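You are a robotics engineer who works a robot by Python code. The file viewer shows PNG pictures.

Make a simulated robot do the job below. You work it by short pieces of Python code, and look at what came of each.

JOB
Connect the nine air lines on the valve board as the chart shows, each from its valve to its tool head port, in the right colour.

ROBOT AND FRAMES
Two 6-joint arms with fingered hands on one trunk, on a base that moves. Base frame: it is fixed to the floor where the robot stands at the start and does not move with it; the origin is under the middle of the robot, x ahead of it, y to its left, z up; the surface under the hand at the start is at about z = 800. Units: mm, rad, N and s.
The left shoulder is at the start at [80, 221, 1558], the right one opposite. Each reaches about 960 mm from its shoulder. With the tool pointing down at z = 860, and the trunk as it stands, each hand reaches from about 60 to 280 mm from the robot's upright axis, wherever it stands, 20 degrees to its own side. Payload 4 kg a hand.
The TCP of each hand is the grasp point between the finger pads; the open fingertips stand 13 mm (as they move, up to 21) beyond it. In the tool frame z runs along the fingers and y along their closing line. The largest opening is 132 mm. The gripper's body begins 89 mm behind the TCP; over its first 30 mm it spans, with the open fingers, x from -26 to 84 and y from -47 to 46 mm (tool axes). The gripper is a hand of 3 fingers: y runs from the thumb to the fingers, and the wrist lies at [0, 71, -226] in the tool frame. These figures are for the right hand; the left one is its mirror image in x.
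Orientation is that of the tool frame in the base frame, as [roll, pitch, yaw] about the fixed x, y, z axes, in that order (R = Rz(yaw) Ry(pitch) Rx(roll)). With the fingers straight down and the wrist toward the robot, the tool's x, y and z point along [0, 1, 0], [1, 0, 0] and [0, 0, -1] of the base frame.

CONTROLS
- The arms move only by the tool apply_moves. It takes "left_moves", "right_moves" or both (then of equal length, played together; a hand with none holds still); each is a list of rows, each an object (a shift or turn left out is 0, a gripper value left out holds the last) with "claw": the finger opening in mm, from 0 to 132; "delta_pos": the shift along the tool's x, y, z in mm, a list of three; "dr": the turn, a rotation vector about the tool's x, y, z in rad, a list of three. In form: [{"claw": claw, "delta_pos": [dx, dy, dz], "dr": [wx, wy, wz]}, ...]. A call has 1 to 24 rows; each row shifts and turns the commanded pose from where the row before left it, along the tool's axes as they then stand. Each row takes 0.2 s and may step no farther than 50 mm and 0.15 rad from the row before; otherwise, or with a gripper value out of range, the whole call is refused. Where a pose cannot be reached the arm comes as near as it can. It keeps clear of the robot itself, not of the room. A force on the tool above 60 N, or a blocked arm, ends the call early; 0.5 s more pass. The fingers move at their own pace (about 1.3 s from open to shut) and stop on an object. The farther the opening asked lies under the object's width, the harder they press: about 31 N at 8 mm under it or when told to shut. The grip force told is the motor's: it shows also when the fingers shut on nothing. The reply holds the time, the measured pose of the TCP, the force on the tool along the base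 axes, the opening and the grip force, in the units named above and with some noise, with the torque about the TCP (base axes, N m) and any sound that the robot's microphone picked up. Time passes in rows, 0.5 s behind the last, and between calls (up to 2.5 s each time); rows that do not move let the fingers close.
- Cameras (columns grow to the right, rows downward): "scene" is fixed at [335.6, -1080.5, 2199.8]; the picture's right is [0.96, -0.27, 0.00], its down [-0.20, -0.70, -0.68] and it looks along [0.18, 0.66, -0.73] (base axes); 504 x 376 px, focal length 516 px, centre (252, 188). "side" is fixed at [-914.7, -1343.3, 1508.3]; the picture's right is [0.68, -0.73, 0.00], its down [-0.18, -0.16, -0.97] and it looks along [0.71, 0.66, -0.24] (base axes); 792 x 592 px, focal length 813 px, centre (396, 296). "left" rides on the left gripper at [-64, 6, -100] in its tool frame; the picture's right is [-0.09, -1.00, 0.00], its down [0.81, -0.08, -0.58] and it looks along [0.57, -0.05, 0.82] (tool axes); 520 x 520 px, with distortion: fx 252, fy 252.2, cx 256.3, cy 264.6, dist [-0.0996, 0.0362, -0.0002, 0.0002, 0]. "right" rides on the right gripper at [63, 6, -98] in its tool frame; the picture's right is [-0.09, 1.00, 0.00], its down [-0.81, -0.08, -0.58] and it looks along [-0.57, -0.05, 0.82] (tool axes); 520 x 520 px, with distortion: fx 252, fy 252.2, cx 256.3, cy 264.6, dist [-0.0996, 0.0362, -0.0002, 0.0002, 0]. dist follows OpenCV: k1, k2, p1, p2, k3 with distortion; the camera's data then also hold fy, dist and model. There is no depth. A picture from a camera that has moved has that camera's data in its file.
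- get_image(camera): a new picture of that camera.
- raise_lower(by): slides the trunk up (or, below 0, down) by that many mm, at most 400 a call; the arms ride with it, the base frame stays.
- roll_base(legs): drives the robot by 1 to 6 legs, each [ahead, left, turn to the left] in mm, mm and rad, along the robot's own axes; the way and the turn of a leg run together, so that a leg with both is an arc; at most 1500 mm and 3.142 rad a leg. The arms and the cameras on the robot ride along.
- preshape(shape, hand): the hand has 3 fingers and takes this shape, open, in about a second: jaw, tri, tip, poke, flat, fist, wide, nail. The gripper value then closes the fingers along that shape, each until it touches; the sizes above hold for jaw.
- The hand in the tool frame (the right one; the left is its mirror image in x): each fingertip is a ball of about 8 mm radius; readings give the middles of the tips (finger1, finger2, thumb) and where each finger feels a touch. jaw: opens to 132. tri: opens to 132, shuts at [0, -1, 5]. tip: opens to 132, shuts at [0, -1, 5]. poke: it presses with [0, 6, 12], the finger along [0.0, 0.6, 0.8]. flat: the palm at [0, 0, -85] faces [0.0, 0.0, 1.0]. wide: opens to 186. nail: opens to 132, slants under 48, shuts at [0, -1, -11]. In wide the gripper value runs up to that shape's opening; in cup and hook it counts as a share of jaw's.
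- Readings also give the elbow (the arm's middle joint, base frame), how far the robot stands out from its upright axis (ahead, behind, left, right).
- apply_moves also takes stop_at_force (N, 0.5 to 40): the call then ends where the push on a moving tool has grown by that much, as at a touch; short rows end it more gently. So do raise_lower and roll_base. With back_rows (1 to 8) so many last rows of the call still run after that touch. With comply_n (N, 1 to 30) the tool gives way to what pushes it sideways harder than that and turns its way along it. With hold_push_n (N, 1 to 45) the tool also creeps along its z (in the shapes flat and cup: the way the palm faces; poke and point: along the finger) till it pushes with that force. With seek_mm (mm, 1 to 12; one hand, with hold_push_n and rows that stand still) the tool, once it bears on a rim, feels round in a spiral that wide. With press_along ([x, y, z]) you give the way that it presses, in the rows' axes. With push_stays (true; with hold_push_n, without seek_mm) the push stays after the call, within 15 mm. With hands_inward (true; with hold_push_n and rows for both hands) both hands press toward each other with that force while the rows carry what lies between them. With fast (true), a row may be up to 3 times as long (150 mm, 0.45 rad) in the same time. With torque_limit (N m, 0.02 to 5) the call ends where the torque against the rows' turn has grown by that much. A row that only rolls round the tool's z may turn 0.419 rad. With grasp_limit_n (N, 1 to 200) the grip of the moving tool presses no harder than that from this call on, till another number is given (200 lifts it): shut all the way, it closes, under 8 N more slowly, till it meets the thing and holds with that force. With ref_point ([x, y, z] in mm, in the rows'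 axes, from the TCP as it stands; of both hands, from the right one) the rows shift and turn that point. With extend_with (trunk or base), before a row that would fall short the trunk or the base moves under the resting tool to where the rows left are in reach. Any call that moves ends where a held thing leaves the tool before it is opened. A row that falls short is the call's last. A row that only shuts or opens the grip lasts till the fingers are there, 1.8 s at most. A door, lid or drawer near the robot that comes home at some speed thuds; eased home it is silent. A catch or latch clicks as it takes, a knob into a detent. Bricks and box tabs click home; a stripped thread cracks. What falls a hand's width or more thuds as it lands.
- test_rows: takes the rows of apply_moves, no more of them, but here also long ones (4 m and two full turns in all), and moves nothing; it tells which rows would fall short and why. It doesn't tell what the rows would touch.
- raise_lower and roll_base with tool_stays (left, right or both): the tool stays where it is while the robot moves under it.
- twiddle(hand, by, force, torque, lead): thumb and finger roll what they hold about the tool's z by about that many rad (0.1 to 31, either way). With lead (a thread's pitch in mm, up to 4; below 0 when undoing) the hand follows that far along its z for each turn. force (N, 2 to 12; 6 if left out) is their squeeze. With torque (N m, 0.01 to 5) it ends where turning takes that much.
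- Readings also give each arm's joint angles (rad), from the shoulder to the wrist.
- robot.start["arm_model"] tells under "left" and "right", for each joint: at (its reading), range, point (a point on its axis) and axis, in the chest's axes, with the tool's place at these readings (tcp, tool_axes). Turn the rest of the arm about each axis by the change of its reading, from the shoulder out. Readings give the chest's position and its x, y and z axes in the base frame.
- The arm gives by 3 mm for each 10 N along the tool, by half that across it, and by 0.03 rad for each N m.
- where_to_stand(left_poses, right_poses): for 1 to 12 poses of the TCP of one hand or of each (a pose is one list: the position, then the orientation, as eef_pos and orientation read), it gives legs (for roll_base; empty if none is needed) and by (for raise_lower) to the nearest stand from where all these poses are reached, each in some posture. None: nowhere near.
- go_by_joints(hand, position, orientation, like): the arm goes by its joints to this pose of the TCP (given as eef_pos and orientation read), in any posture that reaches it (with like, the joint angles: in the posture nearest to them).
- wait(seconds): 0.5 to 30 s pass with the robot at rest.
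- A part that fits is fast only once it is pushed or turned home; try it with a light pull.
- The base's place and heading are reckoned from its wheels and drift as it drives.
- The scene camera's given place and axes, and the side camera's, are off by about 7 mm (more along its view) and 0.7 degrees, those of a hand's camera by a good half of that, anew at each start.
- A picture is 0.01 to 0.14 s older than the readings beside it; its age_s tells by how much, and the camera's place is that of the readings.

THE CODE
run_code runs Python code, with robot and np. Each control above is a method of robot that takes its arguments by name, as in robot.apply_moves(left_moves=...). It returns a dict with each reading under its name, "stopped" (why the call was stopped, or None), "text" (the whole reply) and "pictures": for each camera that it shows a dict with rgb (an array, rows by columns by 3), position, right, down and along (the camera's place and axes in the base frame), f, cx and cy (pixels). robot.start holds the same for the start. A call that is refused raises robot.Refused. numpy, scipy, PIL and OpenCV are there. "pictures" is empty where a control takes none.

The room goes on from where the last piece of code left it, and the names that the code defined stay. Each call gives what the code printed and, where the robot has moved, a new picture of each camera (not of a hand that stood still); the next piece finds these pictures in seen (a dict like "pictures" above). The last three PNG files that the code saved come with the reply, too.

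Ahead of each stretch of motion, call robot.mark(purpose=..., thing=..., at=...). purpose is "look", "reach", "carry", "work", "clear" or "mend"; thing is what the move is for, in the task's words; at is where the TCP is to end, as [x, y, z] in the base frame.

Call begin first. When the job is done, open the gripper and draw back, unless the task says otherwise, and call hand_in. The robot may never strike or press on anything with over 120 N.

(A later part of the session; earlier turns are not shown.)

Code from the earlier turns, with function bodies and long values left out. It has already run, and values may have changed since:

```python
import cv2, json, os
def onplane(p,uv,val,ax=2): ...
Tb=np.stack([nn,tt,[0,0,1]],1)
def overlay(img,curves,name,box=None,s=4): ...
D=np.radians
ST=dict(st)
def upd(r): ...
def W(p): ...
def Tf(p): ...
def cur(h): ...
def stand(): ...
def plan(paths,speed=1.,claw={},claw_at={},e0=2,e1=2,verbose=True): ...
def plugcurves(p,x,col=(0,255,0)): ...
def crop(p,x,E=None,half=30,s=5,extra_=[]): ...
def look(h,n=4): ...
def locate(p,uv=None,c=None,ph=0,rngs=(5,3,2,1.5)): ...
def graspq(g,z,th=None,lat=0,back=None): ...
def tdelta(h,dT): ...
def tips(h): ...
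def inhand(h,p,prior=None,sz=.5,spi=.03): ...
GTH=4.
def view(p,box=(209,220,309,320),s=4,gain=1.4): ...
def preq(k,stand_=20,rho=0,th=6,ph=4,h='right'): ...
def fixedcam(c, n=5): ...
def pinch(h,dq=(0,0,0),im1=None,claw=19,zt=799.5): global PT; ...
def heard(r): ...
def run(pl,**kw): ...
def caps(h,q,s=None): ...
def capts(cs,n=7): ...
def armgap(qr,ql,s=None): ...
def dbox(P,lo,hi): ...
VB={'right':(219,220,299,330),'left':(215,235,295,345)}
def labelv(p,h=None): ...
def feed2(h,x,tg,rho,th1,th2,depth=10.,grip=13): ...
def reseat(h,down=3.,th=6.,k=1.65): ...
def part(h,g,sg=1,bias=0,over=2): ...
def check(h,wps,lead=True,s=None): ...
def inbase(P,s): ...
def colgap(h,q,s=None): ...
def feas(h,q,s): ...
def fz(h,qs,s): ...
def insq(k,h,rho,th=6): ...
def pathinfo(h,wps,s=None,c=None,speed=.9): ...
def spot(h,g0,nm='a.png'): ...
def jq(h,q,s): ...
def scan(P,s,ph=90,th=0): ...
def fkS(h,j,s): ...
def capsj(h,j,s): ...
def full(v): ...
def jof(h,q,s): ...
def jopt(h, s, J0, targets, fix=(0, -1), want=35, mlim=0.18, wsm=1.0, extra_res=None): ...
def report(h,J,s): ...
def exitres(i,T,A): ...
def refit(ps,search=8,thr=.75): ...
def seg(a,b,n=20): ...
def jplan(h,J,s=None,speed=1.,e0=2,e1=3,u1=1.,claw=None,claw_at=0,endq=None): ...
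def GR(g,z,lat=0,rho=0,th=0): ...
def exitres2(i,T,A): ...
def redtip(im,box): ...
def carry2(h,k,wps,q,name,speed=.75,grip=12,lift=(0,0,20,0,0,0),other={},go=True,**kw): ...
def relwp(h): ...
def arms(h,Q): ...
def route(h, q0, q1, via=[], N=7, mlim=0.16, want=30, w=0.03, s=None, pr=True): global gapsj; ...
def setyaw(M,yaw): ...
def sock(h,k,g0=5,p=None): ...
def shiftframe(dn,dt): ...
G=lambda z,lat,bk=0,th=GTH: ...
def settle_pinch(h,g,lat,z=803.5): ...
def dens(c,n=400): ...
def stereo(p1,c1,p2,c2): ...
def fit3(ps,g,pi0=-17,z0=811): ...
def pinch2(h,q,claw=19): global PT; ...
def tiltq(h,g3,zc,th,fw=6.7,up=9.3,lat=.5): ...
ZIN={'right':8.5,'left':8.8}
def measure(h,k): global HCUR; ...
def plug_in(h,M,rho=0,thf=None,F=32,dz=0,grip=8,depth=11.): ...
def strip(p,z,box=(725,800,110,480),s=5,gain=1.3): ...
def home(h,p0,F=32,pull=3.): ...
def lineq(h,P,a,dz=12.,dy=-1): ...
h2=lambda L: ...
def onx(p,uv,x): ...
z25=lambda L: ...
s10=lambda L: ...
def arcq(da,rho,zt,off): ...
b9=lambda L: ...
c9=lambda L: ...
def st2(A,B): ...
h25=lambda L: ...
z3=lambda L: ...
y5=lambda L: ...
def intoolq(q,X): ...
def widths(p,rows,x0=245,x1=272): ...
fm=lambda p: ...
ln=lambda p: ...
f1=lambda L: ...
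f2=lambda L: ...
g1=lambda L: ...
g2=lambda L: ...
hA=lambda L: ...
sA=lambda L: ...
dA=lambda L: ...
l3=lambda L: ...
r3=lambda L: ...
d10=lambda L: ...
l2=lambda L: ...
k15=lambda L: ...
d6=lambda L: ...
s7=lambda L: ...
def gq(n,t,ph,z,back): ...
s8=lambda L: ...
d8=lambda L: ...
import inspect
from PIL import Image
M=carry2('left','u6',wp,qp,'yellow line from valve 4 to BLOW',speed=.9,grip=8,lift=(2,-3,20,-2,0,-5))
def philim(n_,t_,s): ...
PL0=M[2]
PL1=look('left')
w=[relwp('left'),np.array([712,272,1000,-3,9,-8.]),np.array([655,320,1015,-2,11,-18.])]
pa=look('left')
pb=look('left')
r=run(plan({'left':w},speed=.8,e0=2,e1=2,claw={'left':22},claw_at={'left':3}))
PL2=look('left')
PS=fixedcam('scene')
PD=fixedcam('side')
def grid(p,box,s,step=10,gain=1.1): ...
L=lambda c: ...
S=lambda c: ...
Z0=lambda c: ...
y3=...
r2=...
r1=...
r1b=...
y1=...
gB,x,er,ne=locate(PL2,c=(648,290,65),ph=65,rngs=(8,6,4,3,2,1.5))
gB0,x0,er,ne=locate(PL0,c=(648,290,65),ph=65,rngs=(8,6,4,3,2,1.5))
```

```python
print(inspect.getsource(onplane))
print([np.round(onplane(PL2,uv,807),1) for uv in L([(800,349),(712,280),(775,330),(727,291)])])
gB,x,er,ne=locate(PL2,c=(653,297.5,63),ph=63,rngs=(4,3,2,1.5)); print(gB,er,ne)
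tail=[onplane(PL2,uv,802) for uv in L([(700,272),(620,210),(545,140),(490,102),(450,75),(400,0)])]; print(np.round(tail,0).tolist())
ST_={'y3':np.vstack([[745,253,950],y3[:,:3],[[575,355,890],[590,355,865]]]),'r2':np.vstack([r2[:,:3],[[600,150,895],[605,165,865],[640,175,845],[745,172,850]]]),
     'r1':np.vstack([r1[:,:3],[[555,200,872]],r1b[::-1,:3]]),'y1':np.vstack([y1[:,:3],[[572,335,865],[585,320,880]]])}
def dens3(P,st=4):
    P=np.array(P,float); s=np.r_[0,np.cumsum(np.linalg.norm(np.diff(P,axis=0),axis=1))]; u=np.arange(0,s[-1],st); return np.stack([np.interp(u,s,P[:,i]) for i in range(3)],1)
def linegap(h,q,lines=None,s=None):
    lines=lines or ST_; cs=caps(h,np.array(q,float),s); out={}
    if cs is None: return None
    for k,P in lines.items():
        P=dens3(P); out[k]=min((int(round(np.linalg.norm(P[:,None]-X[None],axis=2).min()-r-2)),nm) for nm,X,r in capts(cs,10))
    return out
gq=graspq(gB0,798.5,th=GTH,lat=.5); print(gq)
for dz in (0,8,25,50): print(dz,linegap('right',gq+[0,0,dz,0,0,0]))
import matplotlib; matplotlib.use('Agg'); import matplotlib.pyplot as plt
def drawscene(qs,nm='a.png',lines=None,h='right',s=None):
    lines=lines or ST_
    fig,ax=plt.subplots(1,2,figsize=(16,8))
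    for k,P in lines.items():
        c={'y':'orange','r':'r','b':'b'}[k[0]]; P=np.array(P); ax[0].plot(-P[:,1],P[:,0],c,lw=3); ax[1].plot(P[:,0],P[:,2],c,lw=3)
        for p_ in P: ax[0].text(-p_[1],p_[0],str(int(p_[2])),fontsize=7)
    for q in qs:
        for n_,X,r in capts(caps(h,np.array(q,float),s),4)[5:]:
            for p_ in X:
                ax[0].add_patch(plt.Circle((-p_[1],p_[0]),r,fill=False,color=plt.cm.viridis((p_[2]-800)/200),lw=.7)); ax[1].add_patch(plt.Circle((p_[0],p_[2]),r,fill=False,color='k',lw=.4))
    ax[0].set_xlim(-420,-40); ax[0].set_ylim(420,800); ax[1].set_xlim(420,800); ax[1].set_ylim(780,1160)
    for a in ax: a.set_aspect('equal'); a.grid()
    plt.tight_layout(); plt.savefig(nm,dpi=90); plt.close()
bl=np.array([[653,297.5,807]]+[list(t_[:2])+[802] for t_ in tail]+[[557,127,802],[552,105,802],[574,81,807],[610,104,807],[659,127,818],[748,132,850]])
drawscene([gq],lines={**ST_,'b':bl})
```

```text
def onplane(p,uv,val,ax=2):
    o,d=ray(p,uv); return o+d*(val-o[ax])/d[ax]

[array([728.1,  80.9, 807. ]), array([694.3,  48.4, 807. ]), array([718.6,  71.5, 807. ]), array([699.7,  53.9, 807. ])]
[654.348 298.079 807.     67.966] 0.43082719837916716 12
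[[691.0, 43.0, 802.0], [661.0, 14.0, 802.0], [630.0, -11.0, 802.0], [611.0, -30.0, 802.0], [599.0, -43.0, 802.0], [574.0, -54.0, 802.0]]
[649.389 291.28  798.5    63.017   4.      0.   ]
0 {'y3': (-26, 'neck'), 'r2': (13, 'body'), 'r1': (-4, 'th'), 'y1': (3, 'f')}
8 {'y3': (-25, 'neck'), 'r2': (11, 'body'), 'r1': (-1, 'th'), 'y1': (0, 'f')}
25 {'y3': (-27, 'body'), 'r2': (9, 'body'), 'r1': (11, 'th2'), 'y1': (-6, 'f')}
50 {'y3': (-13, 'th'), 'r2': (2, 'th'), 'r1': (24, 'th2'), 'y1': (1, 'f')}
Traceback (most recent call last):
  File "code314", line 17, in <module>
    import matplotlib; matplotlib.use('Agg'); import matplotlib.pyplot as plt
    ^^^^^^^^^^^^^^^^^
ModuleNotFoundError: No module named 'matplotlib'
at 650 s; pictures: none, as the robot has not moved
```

```python
y1b=stereo(PL2,L([(872,680),(890,590),(855,490),(835,380),(820,240),(825,140),(870,75),(915,60)]),PS,S([(790,237),(700,248),(650,260),(580,330),(520,380),(420,425),(330,455),(260,468),(228,445)])); print(y1b.tolist())
y2=stereo(PL2,L([(266,585),(238,460),(255,320),(240,230),(285,180),(310,105)]),PS,S([(785,825),(680,835),(585,870),(540,940),(440,1050),(400,1050),(350,1010),(300,1015),(255,950),(255,890)])); print(y2.tolist())
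ST_['y1']=np.vstack([y1[:,:3],y1b[::-1,:3]])
ST_['y2']=np.vstack([[745,132,950],y2[:,:3],[[595,147,872],[640,150,890],[690,185,865],[747,212,850]]])
tail=[Tf(onplane(PL2,uv,802)) for uv in L([(700,272),(620,210),(545,140),(490,102),(450,75),(400,0)])]; print(np.round(tail,0).tolist())
print([Tf(onplane(PL2,uv,807)).round(1) for uv in L([(800,349),(712,280)])])
bl=np.array([[653,297.5,807]]+[list(t_[:2])+[802] for t_ in tail]+[[552,105,802],[574,81,807],[610,104,807],[659,127,818],[748,132,850]])
def drawscene(qs,nm='a.png',lines=None,h='right',s=None,path=None):
    lines=lines or ST_; k_=2.2; A=np.full((840,900,3),255,np.uint8); B=np.full((840,840,3),255,np.uint8)
    fa=lambda p:(int((420-p[1])*k_),int((800-p[0])*k_)); fb=lambda p:(int((p[0]-420)*k_),int((1160-p[2])*k_))
    for v in range(0,1200,50):
        cv2.line(A,fa([v,-100,0]),fa([v,500,0]),(225,225,225)); cv2.line(A,fa([300,v,0]),fa([900,v,0]),(225,225,225)); cv2.putText(A,str(v),fa([v,418,0]),0,.4,(0,0,0)); cv2.putText(A,str(v),fa([425,v,0]),0,.4,(0,0,0))
        cv2.line(B,fb([v,0,700]),fb([v,0,1200]),(225,225,225)); cv2.line(B,fb([300,0,v]),fb([900,0,v]),(225,225,225))
    for k,P in lines.items():
        c={'y':(240,170,0),'r':(220,0,0),'b':(0,60,230)}[k[0]]
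        cv2.polylines(A,[np.array([fa(p) for p in P])],False,c,5); cv2.polylines(B,[np.array([fb(p) for p in P])],False,c,5)
        for p in P: cv2.putText(A,str(int(p[2])),fa(p),0,.35,(0,0,0))
    for q in qs:
        for n_,X,r in capts(caps(h,np.array(q,float),s),4)[5:]:
            for p in X:
                u=float(np.clip((p[2]-800)/200,0,1)); cv2.circle(A,fa(p),int(r*k_),(int(200*u),int(160*u),int(160*(1-u))),1); cv2.circle(B,fb(p),int(r*k_),(90,90,90),1)
    if path is not None: cv2.polylines(A,[np.array([fa(p) for p in path])],False,(0,160,0),2); cv2.polylines(B,[np.array([fb(p) for p in path])],False,(0,160,0),2)
    Image.fromarray(np.hstack([A,B])).save(nm)
wa=[[520,150,905,48,8,4],[520,235,880,58,6,0],[565,268,846,62,4,0],[625,280,836,63,4,0]]
Q=pathinfo('right',[np.array(v,float) for v in wa])
for q in Q: print(q.round(0),linegap('right',q))
drawscene([gq,wa[2]],lines={**ST_,'b':bl},path=Q)
```

```text
[[717.5, 376.0, 941.1, 0.0], [693.1, 373.0, 925.6, 0.4], [672.0, 354.7, 908.2, 0.4], [644.5, 340.5, 897.7, 0.5], [610.3, 327.2, 891.1, 0.4], [588.6, 322.8, 884.9, 0.2], [575.4, 330.3, 881.9, 0.3], [571.9, 339.9, 876.7, 0.2]]
[[745.7, 133.9, 949.3, 0.0], [695.7, 129.3, 934.8, 0.5], [662.2, 104.1, 882.5, 0.1], [629.7, 110.1, 880.8, 0.2], [614.7, 122.5, 863.8, 0.3], [593.1, 151.0, 873.2, 2.9]]
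[[643.0, 274.0, 802.0], [624.0, 237.0, 802.0], [602.0, 203.0, 802.0], [591.0, 179.0, 802.0], [584.0, 162.0, 802.0], [564.0, 144.0, 802.0]]
[array([665.6, 321.9, 807. ]), array([644.2, 280.2, 807. ])]
margin [0.68, 0.67, 0.68, 0.73, 0.74, 0.76, 0.83, 0.9, 0.91, 0.87]
env [213, 211, 209, 207, 205, 196, 166, 132, 107, 95]
col [88, 101, 118, 127, 127, 119, 108, 109, 116, 121]
[531.  85. 901.  41.   8.   6.] {'y3': (212, 'f'), 'r2': (79, 'f2'), 'r1': (82, 'f2'), 'y1': (214, 'f'), 'y2': (80, 'f2')}
[525. 109. 904.  44.   8.   5.] {'y3': (198, 'f'), 'r2': (74, 'th2'), 'r1': (69, 'f2'), 'y1': (197, 'f2'), 'y2': (77, 'th2')}
[520. 146. 905.  48.   8.   4.] {'y3': (173, 'f'), 'r2': (59, 'th2'), 'r1': (55, 'f2'), 'y1': (167, 'f2'), 'y2': (64, 'th2')}
[520. 183. 900.  52.   8.   2.] {'y3': (144, 'f2'), 'r2': (47, 'th'), 'r1': (32, 'th2'), 'y1': (136, 'f2'), 'y2': (60, 'th2')}
[520. 218. 888.  56.   7.   0.] {'y3': (118, 'f2'), 'r2': (48, 'th'), 'r1': (22, 'th2'), 'y1': (106, 'f2'), 'y2': (64, 'th')}
[527. 248. 869.  60.   5.   0.] {'y3': (94, 'body'), 'r2': (59, 'th'), 'r1': (24, 'th2'), 'y1': (79, 'f2'), 'y2': (68, 'th')}
[554. 264. 850.  62.   4.   0.] {'y3': (59, 'body'), 'r2': (57, 'th'), 'r1': (18, 'th2'), 'y1': (52, 'f2'), 'y2': (73, 'th')}
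[588. 275. 840.  63.   4.   0.] {'y3': (26, 'body'), 'r2': (38, 'th'), 'r1': (14, 'th2'), 'y1': (26, 'f2'), 'y2': (67, 'th')}
[613. 279. 836.  63.   4.   0.] {'y3': (6, 'body'), 'r2': (23, 'th'), 'r1': (12, 'th2'), 'y1': (8, 'f'), 'y2': (59, 'th')}
[625. 280. 836.  63.   4.   0.] {'y3': (-2, 'body'), 'r2': (16, 'th'), 'r1': (11, 'th2'), 'y1': (1, 'f'), 'y2': (55, 'th')}
at 650 s; pictures: a.png
```

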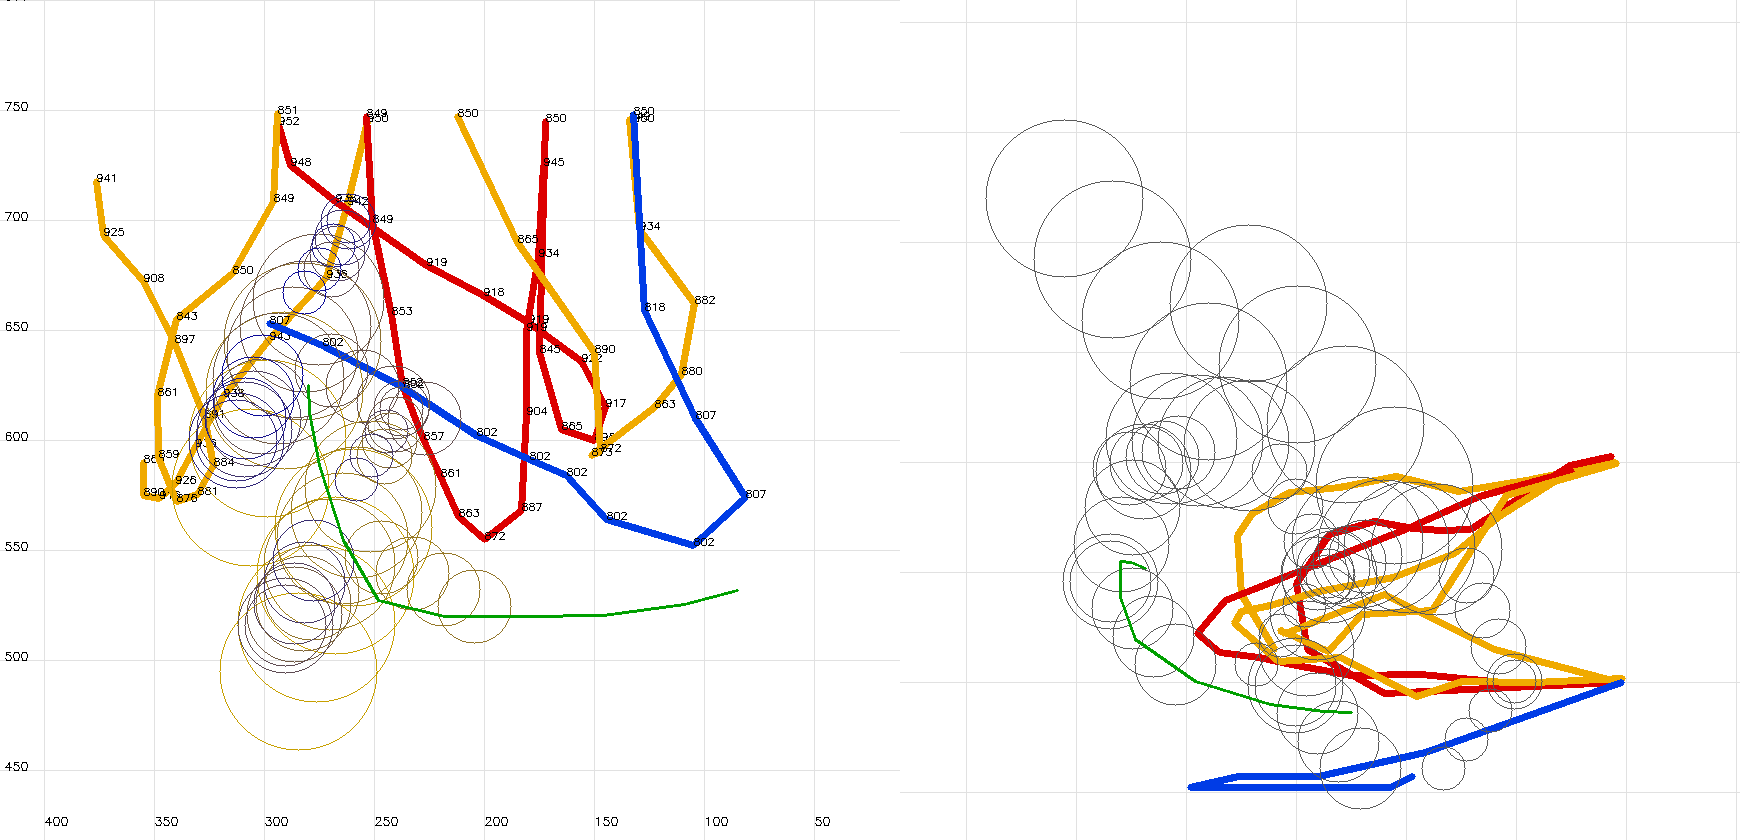

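```python
wr=[np.array(v,float) for v in [[520,150,905,48,8,4],[522,235,880,58,6,0],[568,268,846,62,4,0],[644,286,828,63,4,0]]]
wl=[np.array(v,float) for v in [[590,440,1015,0,11,-23],[545,540,1000,0,10,-25]]]
pl=plan({'right':wr,'left':wl},speed=.7,e0=2,e1=4,claw={'right':22},claw_at={'right':2})
gaps=[armgap(a,b) for a,b in zip(pl['right'][0],pl['left'][0])]; print(min(gaps),[feas('left',q,stand()) for q in pl['left'][0][::3]])
print(armgap(gq,wl[-1]))
if min(gaps)[0]>50:
    robot.mark(purpose='reach',thing='free plug of the blue line from valve 9',at=W(wr[-1][:3]).tolist())
    r=run(pl); print(cur('right').round(1),Tb.T@np.array(r['right_wrist_force']),r.get('right_touch'))
    g,p=spot('right',(653,297.5,63))
```

```text
right rows 13 margins [0.68, 0.67, 0.68, 0.7, 0.75, 0.74, 0.77, 0.83, 0.89, 0.9, 0.83, 0.78, 0.76]
left rows 13 margins [0.15, 0.16, 0.19, 0.21, 0.24, 0.27, 0.31, 0.34, 0.38, 0.4, 0.41, 0.41, 0.41]
(106, 'wrist', 'f') [(np.float64(0.15), 121, 123), (np.float64(0.21), 112, 99), (np.float64(0.31), 121, 70), (np.float64(0.4), 135, 44), (np.float64(0.41), 140, 37)]
(136, 'wrist', 'f')
[643.7 290.6 829.4  63.2   4.   -0.3] [-1.486  0.018 -0.5  ] None
hand [642.8 289.7 828.4  63.1   4.   -0.2] plug [653.7 298.3 807.   64. ] 0.38 78
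at 654 s; pictures: scene, right, left, side, a.png
```

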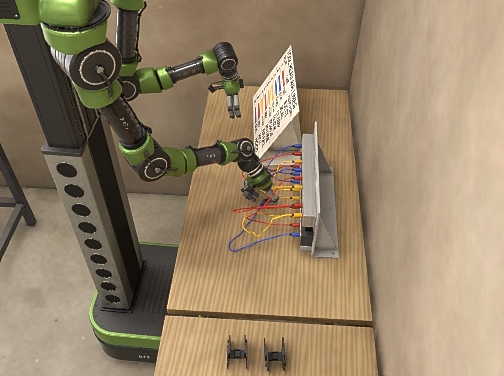

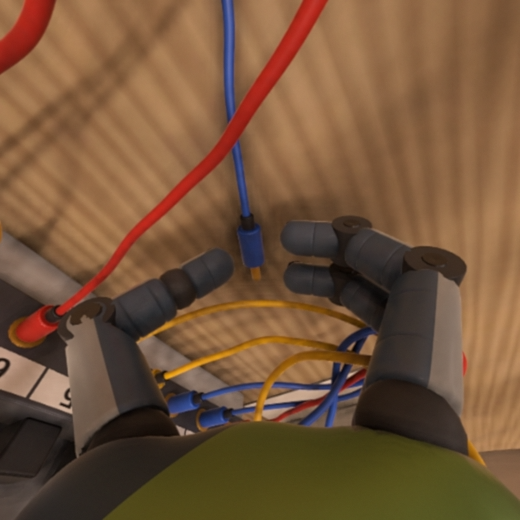

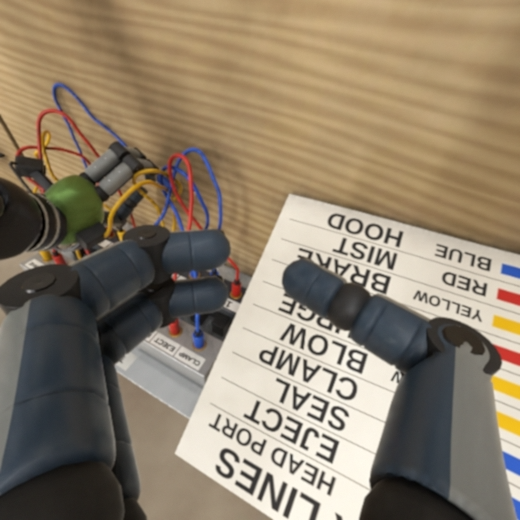

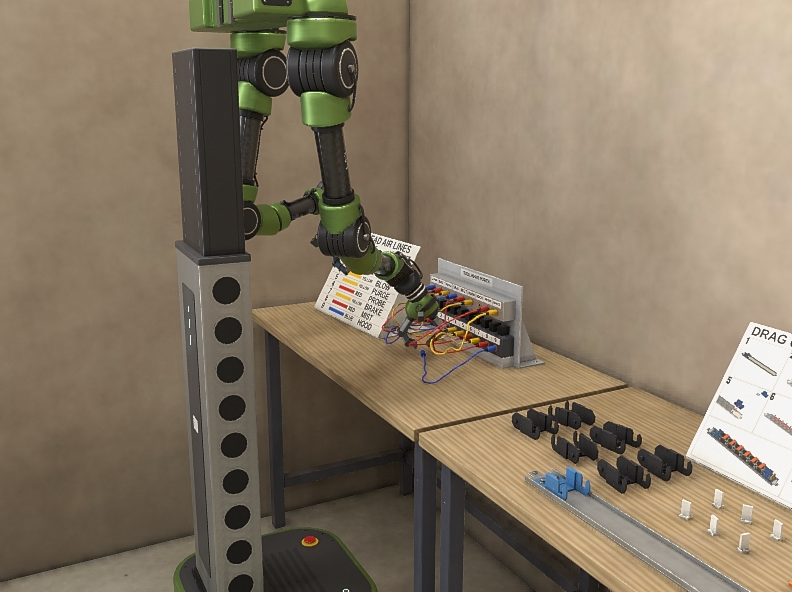

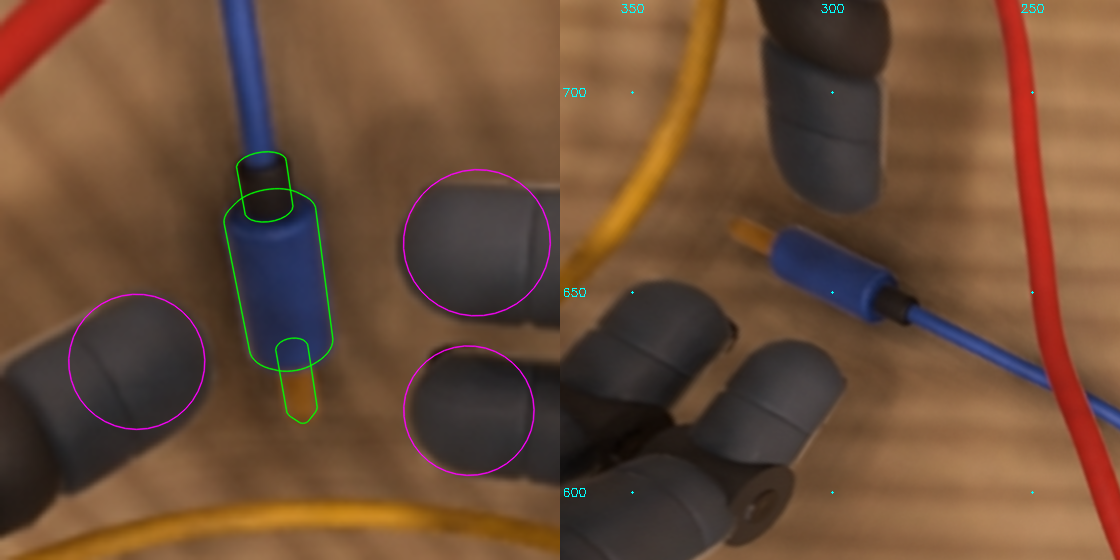

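```python
def grasp1(h,g,lat=0,claw=19,zd=806):
    q=graspq(g,zd,th=GTH,lat=lat); w=graspq(g,819,th=GTH,lat=lat)
    r=run(plan({h:[w,q]},speed=.4,e0=1,e1=2,verbose=False))
    p=look(h); g2,x,er,ne=locate(p,c=g,ph=g[3],rngs=(5,3,2,1.5)); c=cur(h); q2=graspq(g2,c[2],lat=lat); dq=q2[:3]-c[:3]
    F=Tb.T@np.array(r[h+'_wrist_force']); print('down',c.round(1),'plug',g2.round(1),round(er,2),ne,'fix',dq.round(1),'F',F.round(1),r.get(h+'_touch'))
    im1=crop(p,x,half=50,s=4,extra_=tips(h))
    if r['stopped'] or np.abs(dq).max()>4 or abs(g2[3]-c[3])>6 or np.abs(F).max()>3:
        Image.fromarray(im1).save('a.png'); print('CHECK'); return False
    return pinch(h,dq,im1,claw=claw)
robot.mark(purpose='reach',thing='free plug of the blue line from valve 9',at=W(graspq(g,800,th=GTH,lat=.5)[:3]).tolist())
ok=grasp1('right',g,lat=.5); print(ok)
```

```text
down [651.4 290.2 806.4  64.2   4.2   0.3] plug [655.  298.1 807.   64.4] 0.67 88 fix [0.1 1.6 0. ] F [-1.2  0.5 -0.1] None
stand z 798.5 F [-2.3, -1.4, 4.4] [[16.1, 11.6, -2.6], None, [5.3, -16.4, -1.1]]
shut [651.  292.  798.1  64.3   4.3   0.2] w 8.6 gf 8.1 F [-0.4, -0.2, 2.7] [[11.9, 11.2, -11.3], [-12.0, 11.7, -11.3], [-0.3, -14.0, -12.8]] [[10.8, 4.9, -10.1], [-11.6, 6.0, -9.1], [0.5, -8.1, -8.5]] None
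True
at 658 s; pictures: scene, right, side, a.png
```

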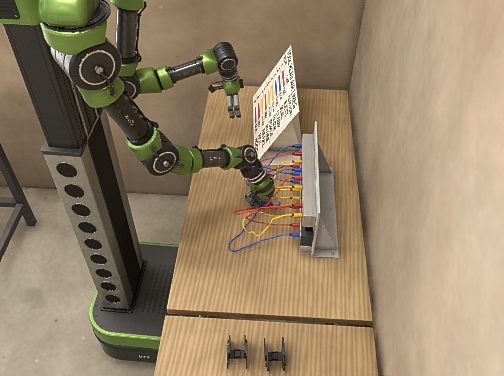

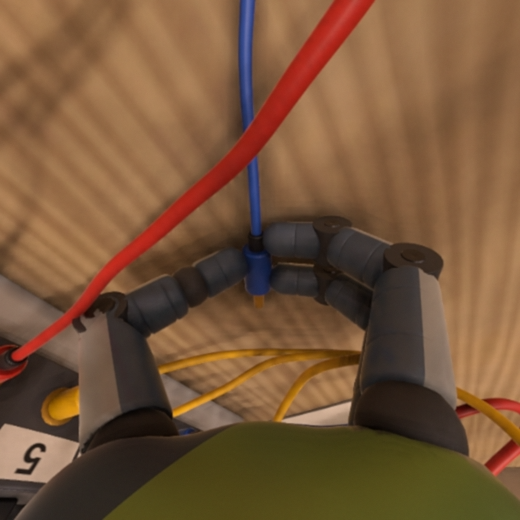

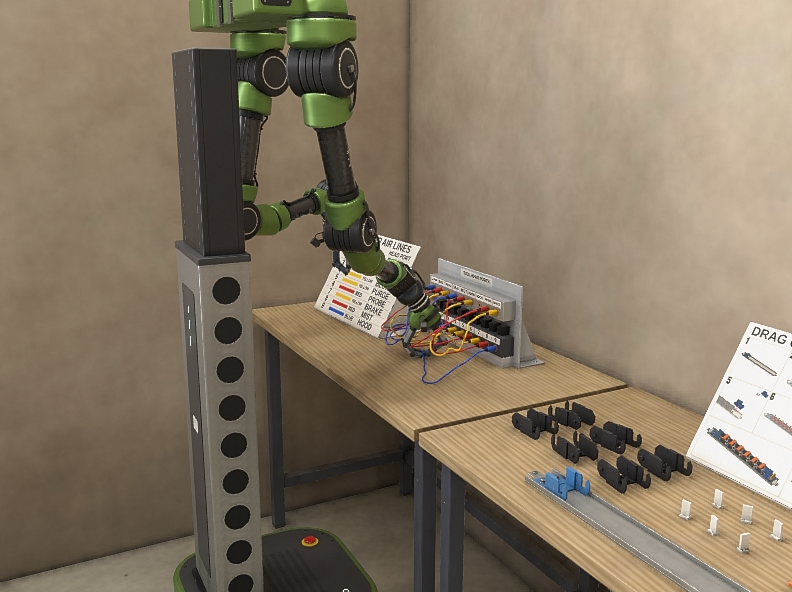

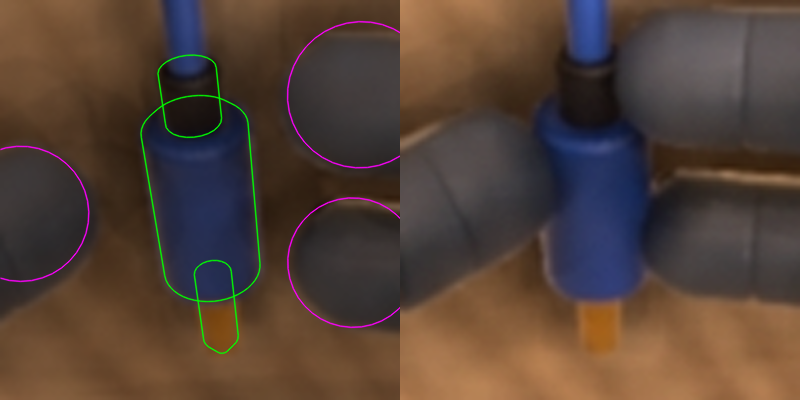

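```python
ZIN['right']=807-cur('right')[2]; print(ZIN)
c=cur('right')
w1=[c+[-4,1,14,0,0,0],[600,287,822,66,4,0],[530,270,830,68,4,0],[482,222,858,64,6,4],[484,160,915,50,10,12]]
w2=[[535,122,970,32,14,24],[615,140,1000,14,14,24],[690,196,978,5,9,14],preq('u7',rho=9.5)]
w1=[np.array(v,float) for v in w1]; w2=[np.array(v,float) for v in w2]
Q=pathinfo('right',w1+w2,speed=.8)
for q in Q[::2]: print(q.round(0),linegap('right',q))
print(arms('right',Q))
```

```text
{'right': np.float64(8.917560394014572), 'left': np.float64(9.498764950642112)}
margin [0.65, 0.77, 0.9, 0.94, 0.9, 0.86, 0.8, 0.71, 0.63, 0.56, 0.53, 0.51, 0.51, 0.51, 0.46, 0.4, 0.35, 0.29, 0.29, 0.32, 0.34]
env [71, 93, 129, 164, 198, 224, 235, 237, 239, 240, 234, 224, 212, 197, 179, 152, 122, 93, 63, 47, 40]
col [141, 125, 110, 107, 115, 131, 140, 137, 129, 116, 96, 78, 73, 78, 87, 102, 121, 142, 164, 166, 167]
[648. 293. 810.  64.   4.   0.] {'y3': (-24, 'neck'), 'r2': (11, 'body'), 'r1': (3, 'th'), 'y1': (-5, 'f'), 'y2': (53, 'th')}
[590. 285. 823.  66.   4.   0.] {'y3': (15, 'body'), 'r2': (49, 'th'), 'r1': (14, 'th'), 'y1': (20, 'f'), 'y2': (74, 'th')}
[520. 265. 833.  68.   4.   0.] {'y3': (70, 'body'), 'r2': (69, 'th'), 'r1': (17, 'th'), 'y1': (71, 'th'), 'y2': (78, 'th')}
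[482. 214. 864.  63.   6.   5.] {'y3': (142, 'body'), 'r2': (59, 'th'), 'r1': (26, 'th'), 'y1': (135, 'f2'), 'y2': (62, 'th')}
[483. 167. 907.  52.   9.  11.] {'y3': (177, 'f2'), 'r2': (76, 'th'), 'r1': (68, 'th2'), 'y1': (171, 'f2'), 'y2': (87, 'th')}
[497. 138. 940.  43.  12.  18.] {'y3': (194, 'f2'), 'r2': (95, 'th2'), 'r1': (92, 'th2'), 'y1': (195, 'f2'), 'y2': (102, 'th2')}
[534. 122. 969.  32.  14.  24.] {'y3': (188, 'f2'), 'r2': (89, 'th2'), 'r1': (101, 'f2'), 'y1': (205, 'f2'), 'y2': (109, 'th2')}
[586. 131. 995.  19.  14.  24.] {'y3': (156, 'f2'), 'r2': (80, 'th2'), 'r1': (99, 'f2'), 'y1': (200, 'f2'), 'y2': (111, 'th2')}
[650. 163. 994.   9.  12.  21.] {'y3': (102, 'f2'), 'r2': (67, 'th2'), 'r1': (67, 'f2'), 'y1': (174, 'f2'), 'y2': (67, 'th2')}
[704. 204. 968.   4.   8.  12.] {'y3': (36, 'f2'), 'r2': (40, 'f2'), 'r1': (23, 'th2'), 'y1': (132, 'f2'), 'y2': (46, 'th2')}
[727. 214. 940.   4.   6.  10.] {'y3': (4, 'f2'), 'r2': (19, 'f2'), 'r1': (3, 'th2'), 'y1': (101, 'f2'), 'y2': (25, 'th')}
(132, 'wrist', 'f')
at 658 s; pictures: none, as the robot has not moved
```

```python
robot.mark(purpose='carry',thing='blue line from valve 9 to HOOD',at=W(preq('u7',rho=9.5)[:3]).tolist())
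r=run(plan({'right':w1},speed=.65,e0=4,e1=1,verbose=False),grasp_limit_n=8)
print(cur('right').round(1),'w',r['right_grip_width'],r['right_gripper_force'],r['right_wrist_force'],r['stopped'],r.get('right_touch'))
PS=fixedcam('scene',3); PD=fixedcam('side',3); pL=look('left')
Image.fromarray(grid(PS,(200,140,320,270),9)).save('a.png')
Image.fromarray(grid(PD,(360,280,520,400),8)).save('b.png')
Image.fromarray(grid(pL,(0,30,260,290),4)).save('c.png')
```

```text
[487.1 161.2 916.8  49.8   9.8  11.7] w 7.2 8.2 [0.1, 0.5, 0.9] None [[11.3, 4.6, -10.2], [-11.3, 6.0, -9.5], [-0.4, -6.0, -10.6]]
at 661 s; pictures: scene, right, side, a.png, b.png, c.png
```

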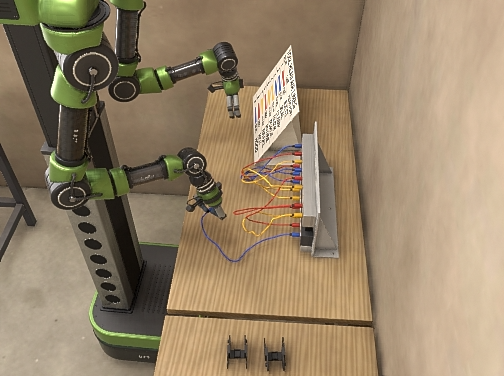

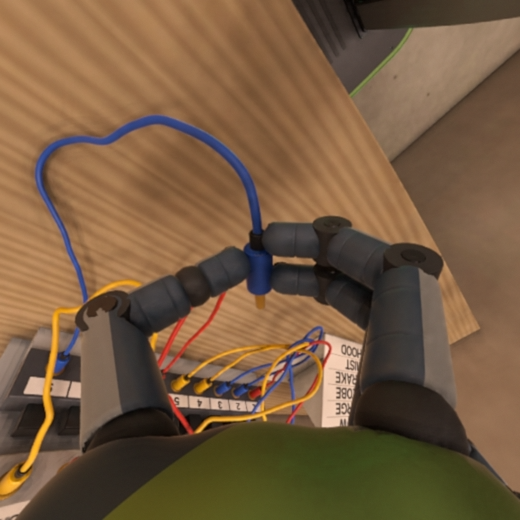

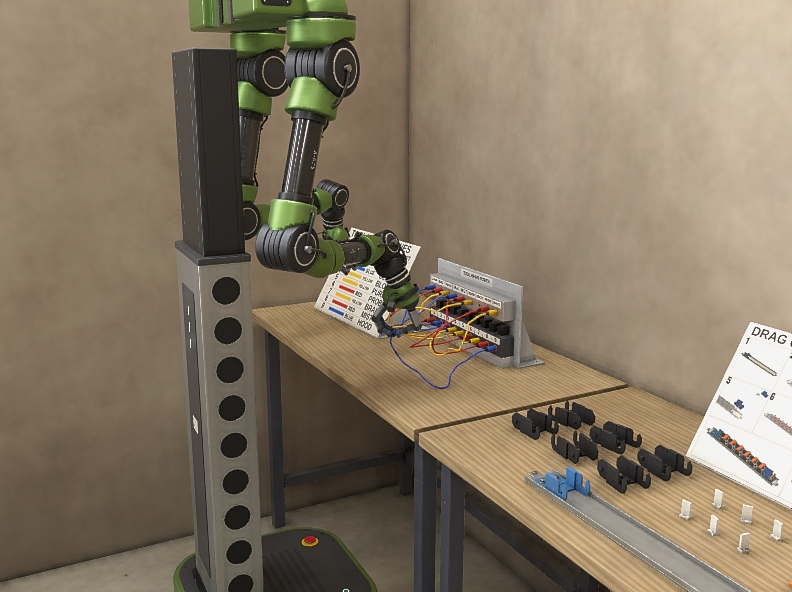

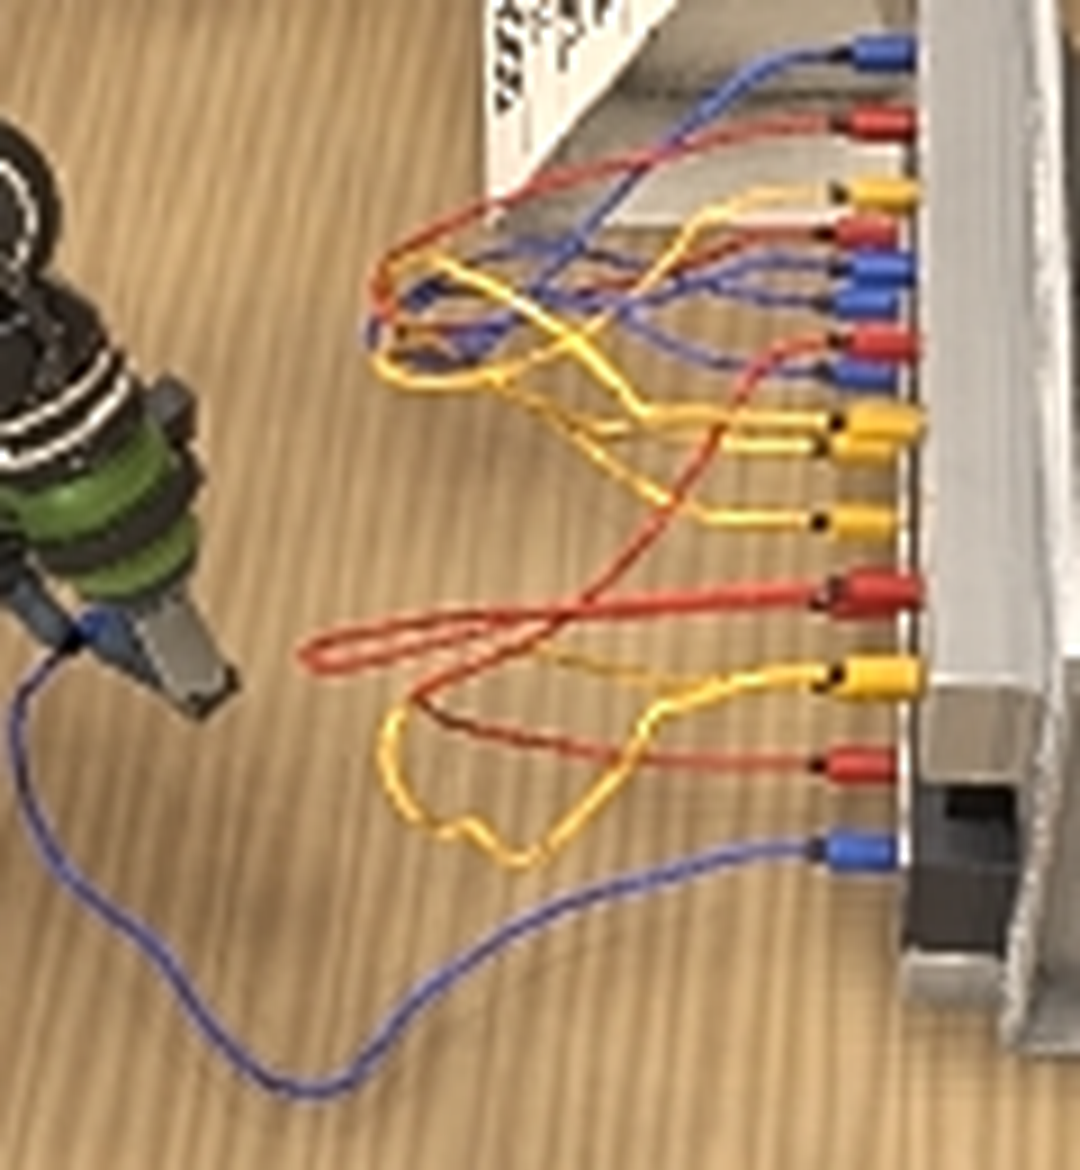

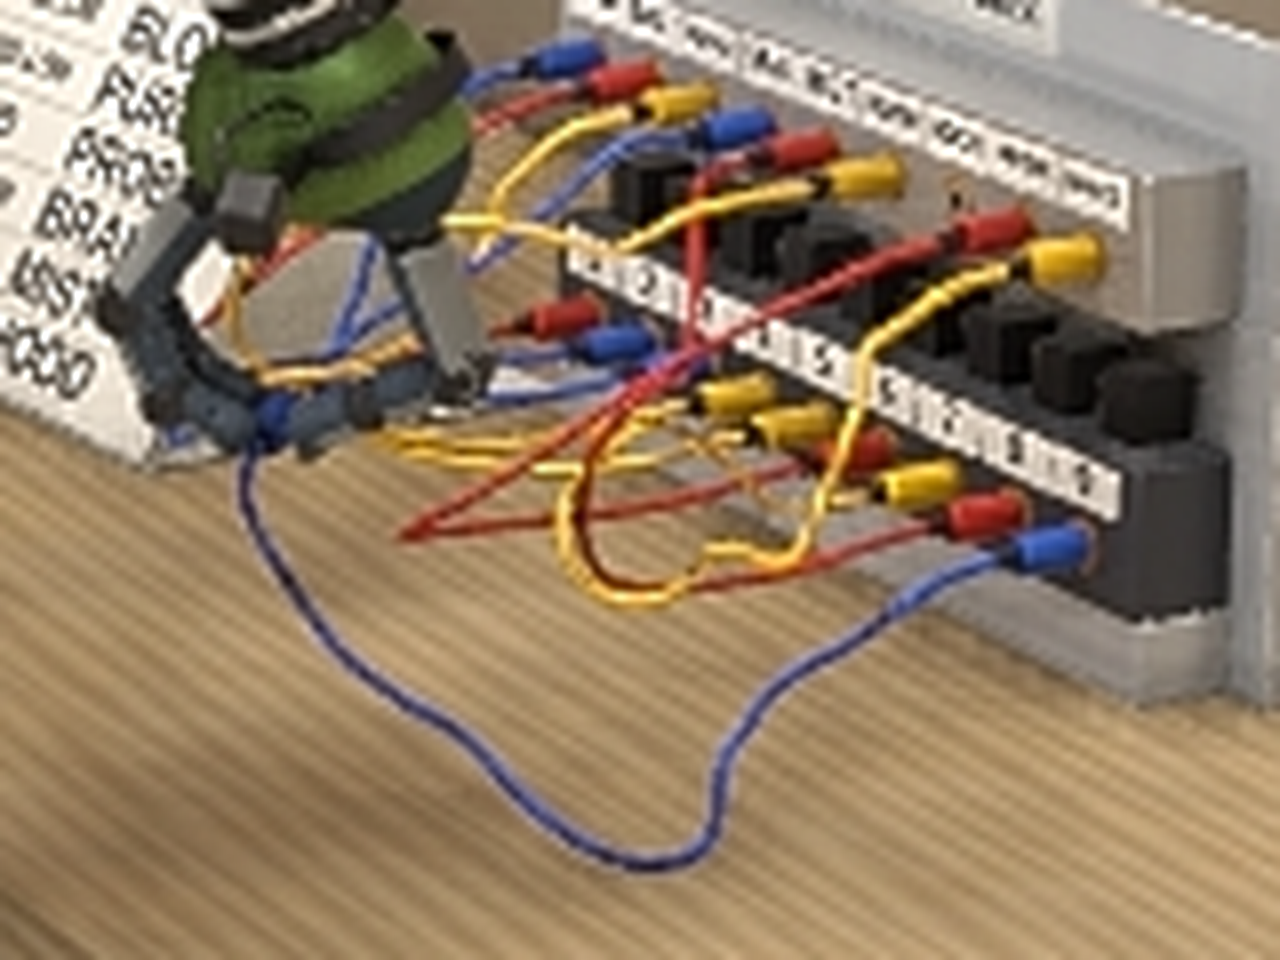

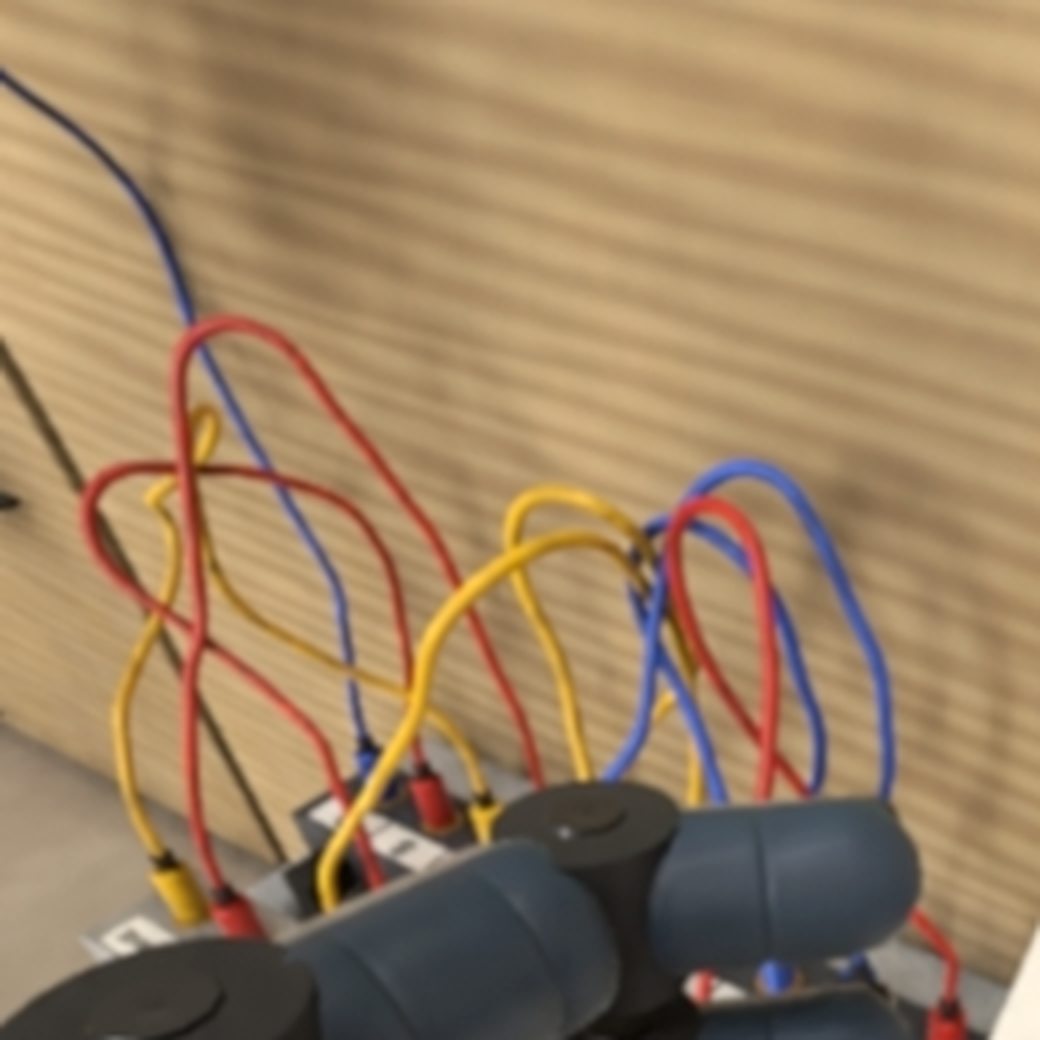

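```python
HCUR='right'
p=look('right'); h='right'
x,er,qc,pts=inhand(h,p,prior=np.array([7.,-1,ZIN[h],D(-3.5),D(-2.5)]),sz=.15,spi=.02)
xf,erf,qcf,ptsf=inhand(h,p,prior=x,sz=1.5,spi=.15)
print(x[:3].round(1),np.degrees(x[3:]).round(1),er,xf[:3].round(1),np.degrees(xf[3:]).round(1),erf,ST['right_grip_width'],ST['right_fingertips'],ST.get('right_touch'))
Image.fromarray(np.hstack([view(PT,(215,205,305,325),5,1.5),view(p,(215,205,305,325),5,1.5),overlay(np.clip(p['rgb']*1.5,0,255).astype(np.uint8),plugcurves(qcf,xf)+ptsf,None,(215,205,305,325),5)])).save('a.png')
```

```text
[ 5.8 -0.6  8.9] [-3.9 -2.2] 0.29541376089980614 [ 7.1 -0.7  7. ] [-3.9 -0.6] 0.18086537463784766 7.2 [[11.9, 11.2, -11.3], [-12.4, 12.0, -9.8], [-0.4, -12.0, -12.0]] [[11.3, 4.6, -10.2], [-11.3, 6.0, -9.5], [-0.4, -6.0, -10.6]]
at 661 s; pictures: a.png
```

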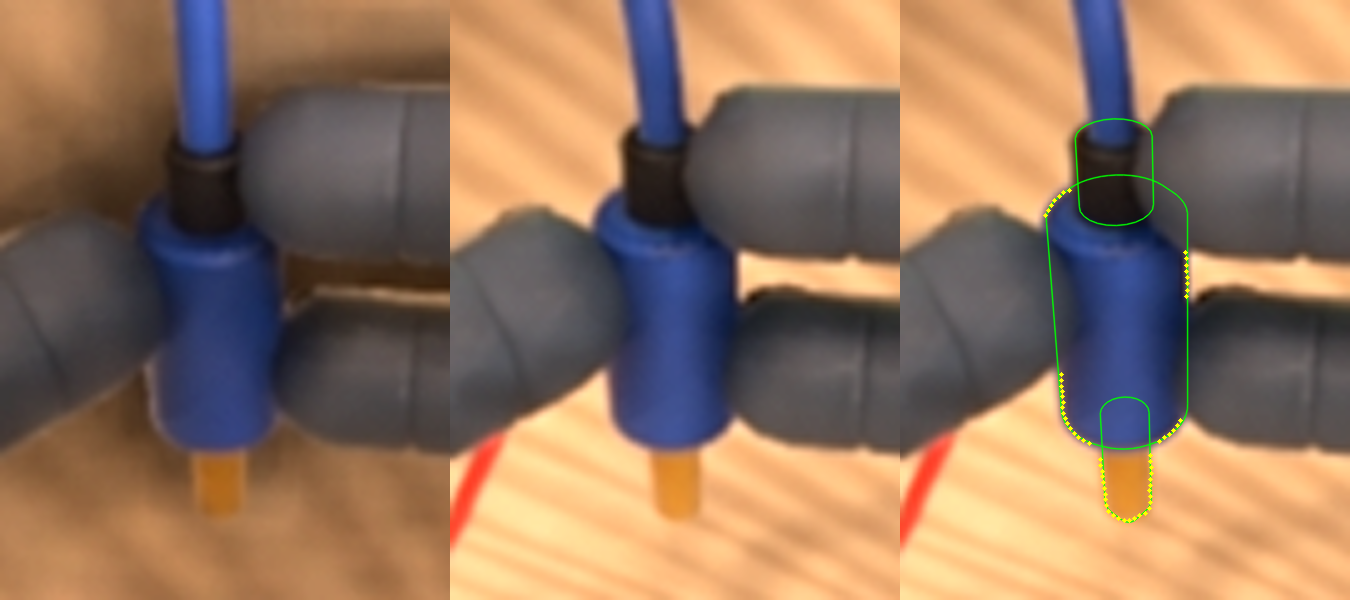

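```python
ST_['b']=np.array([[0,0,0.],[0,0,10]])
w2=[np.array(v,float) for v in [[535,140,930,36,22,22],[600,155,952,20,24,22],[668,196,960,8,17,15],preq('u7',rho=9.5,th=7)]]
Q=pathinfo('right',w2,speed=.7)
for q in Q: print(q.round(0),linegap('right',q,{k:v for k,v in ST_.items() if k!='b'}))
print(arms('right',Q))
```

```text
margin [0.6, 0.6, 0.6, 0.6, 0.61, 0.61, 0.62, 0.63, 0.67, 0.54, 0.43, 0.37, 0.35, 0.35]
env [237, 234, 228, 222, 214, 202, 189, 172, 152, 128, 99, 68, 49, 40]
col [120, 110, 96, 85, 79, 79, 82, 86, 94, 106, 125, 155, 165, 167]
[489. 158. 917.  49.  11.  13.] {'y3': (181, 'f2'), 'r2': (82, 'th'), 'r1': (73, 'th2'), 'y1': (177, 'f2'), 'y2': (91, 'th2')}
[494. 153. 918.  47.  13.  15.] {'y3': (183, 'f2'), 'r2': (83, 'th'), 'r1': (73, 'th2'), 'y1': (179, 'f2'), 'y2': (89, 'th2')}
[503. 147. 920.  45.  16.  18.] {'y3': (184, 'f2'), 'r2': (79, 'th2'), 'r1': (73, 'th2'), 'y1': (180, 'f2'), 'y2': (84, 'th2')}
[514. 142. 924.  42.  19.  20.] {'y3': (182, 'f2'), 'r2': (73, 'th2'), 'r1': (72, 'f2'), 'y1': (179, 'f2'), 'y2': (79, 'th2')}
[530. 140. 928.  37.  22.  22.] {'y3': (175, 'f2'), 'r2': (64, 'th2'), 'r1': (65, 'f2'), 'y1': (176, 'f2'), 'y2': (73, 'th2')}
[548. 141. 935.  32.  23.  22.] {'y3': (160, 'f2'), 'r2': (54, 'th2'), 'r1': (59, 'f2'), 'y1': (171, 'f2'), 'y2': (69, 'th2')}
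[569. 146. 943.  27.  24.  22.] {'y3': (143, 'f2'), 'r2': (42, 'th2'), 'r1': (56, 'f2'), 'y1': (164, 'f2'), 'y2': (67, 'th2')}
[592. 152. 950.  22.  24.  22.] {'y3': (123, 'f2'), 'r2': (32, 'th2'), 'r1': (51, 'f2'), 'y1': (157, 'f2'), 'y2': (65, 'th2')}
[618. 164. 955.  16.  23.  21.] {'y3': (98, 'f2'), 'r2': (28, 'th2'), 'r1': (44, 'f2'), 'y1': (148, 'f2'), 'y2': (60, 'th2')}
[643. 182. 959.  11.  20.  18.] {'y3': (71, 'f2'), 'r2': (29, 'th2'), 'r1': (35, 'th2'), 'y1': (136, 'f2'), 'y2': (54, 'th2')}
[671. 197. 960.   8.  17.  15.] {'y3': (48, 'f2'), 'r2': (37, 'f2'), 'r1': (22, 'th2'), 'y1': (128, 'f2'), 'y2': (45, 'th2')}
[700. 207. 953.   5.  12.  12.] {'y3': (25, 'f2'), 'r2': (24, 'f2'), 'r1': (12, 'th2'), 'y1': (118, 'f2'), 'y2': (38, 'th2')}
[718. 212. 945.   4.   9.  10.] {'y3': (10, 'f2'), 'r2': (18, 'f2'), 'r1': (5, 'th2'), 'y1': (106, 'f2'), 'y2': (30, 'th')}
[727. 214. 940.   4.   7.  10.] {'y3': (4, 'f2'), 'r2': (19, 'f2'), 'r1': (2, 'th2'), 'y1': (100, 'f2'), 'y2': (24, 'th')}
(209, 'elbow', 'elbow')
at 661 s; pictures: none, as the robot has not moved
```

```python
robot.mark(purpose='carry',thing='blue line from valve 9 to HOOD',at=W(w2[-1][:3]).tolist())
r=run(plan({'right':w2},speed=.6,e0=3,e1=4,verbose=False),grasp_limit_n=8)
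print('w',r['right_grip_width'],r['right_gripper_force'],r['right_wrist_force'],r['stopped'],heard(r))
M=measure('right','u7')
```

```text
w 7.1 8.2 [-0.4, -0.1, 0.4] None []
pose [724.8 215.  935.9   3.9   6.8   9.8] plug in hand [ 5.5 -0.9  8.9] [-5.1 -1.2] 0.35 64 free fit [ 5.1 -0.8  9.5] [-5.2 -1.2] board [-0.7 -0.3 -1.9] {'u7': 0.94} tip-socket [-24.3  -0.   -0.6] touch [[11.1, 5.3, -9.2], [-11.4, 5.9, -8.8], [0.8, -6.0, -10.6]]
at 666 s; pictures: scene, right, side, a.png
```

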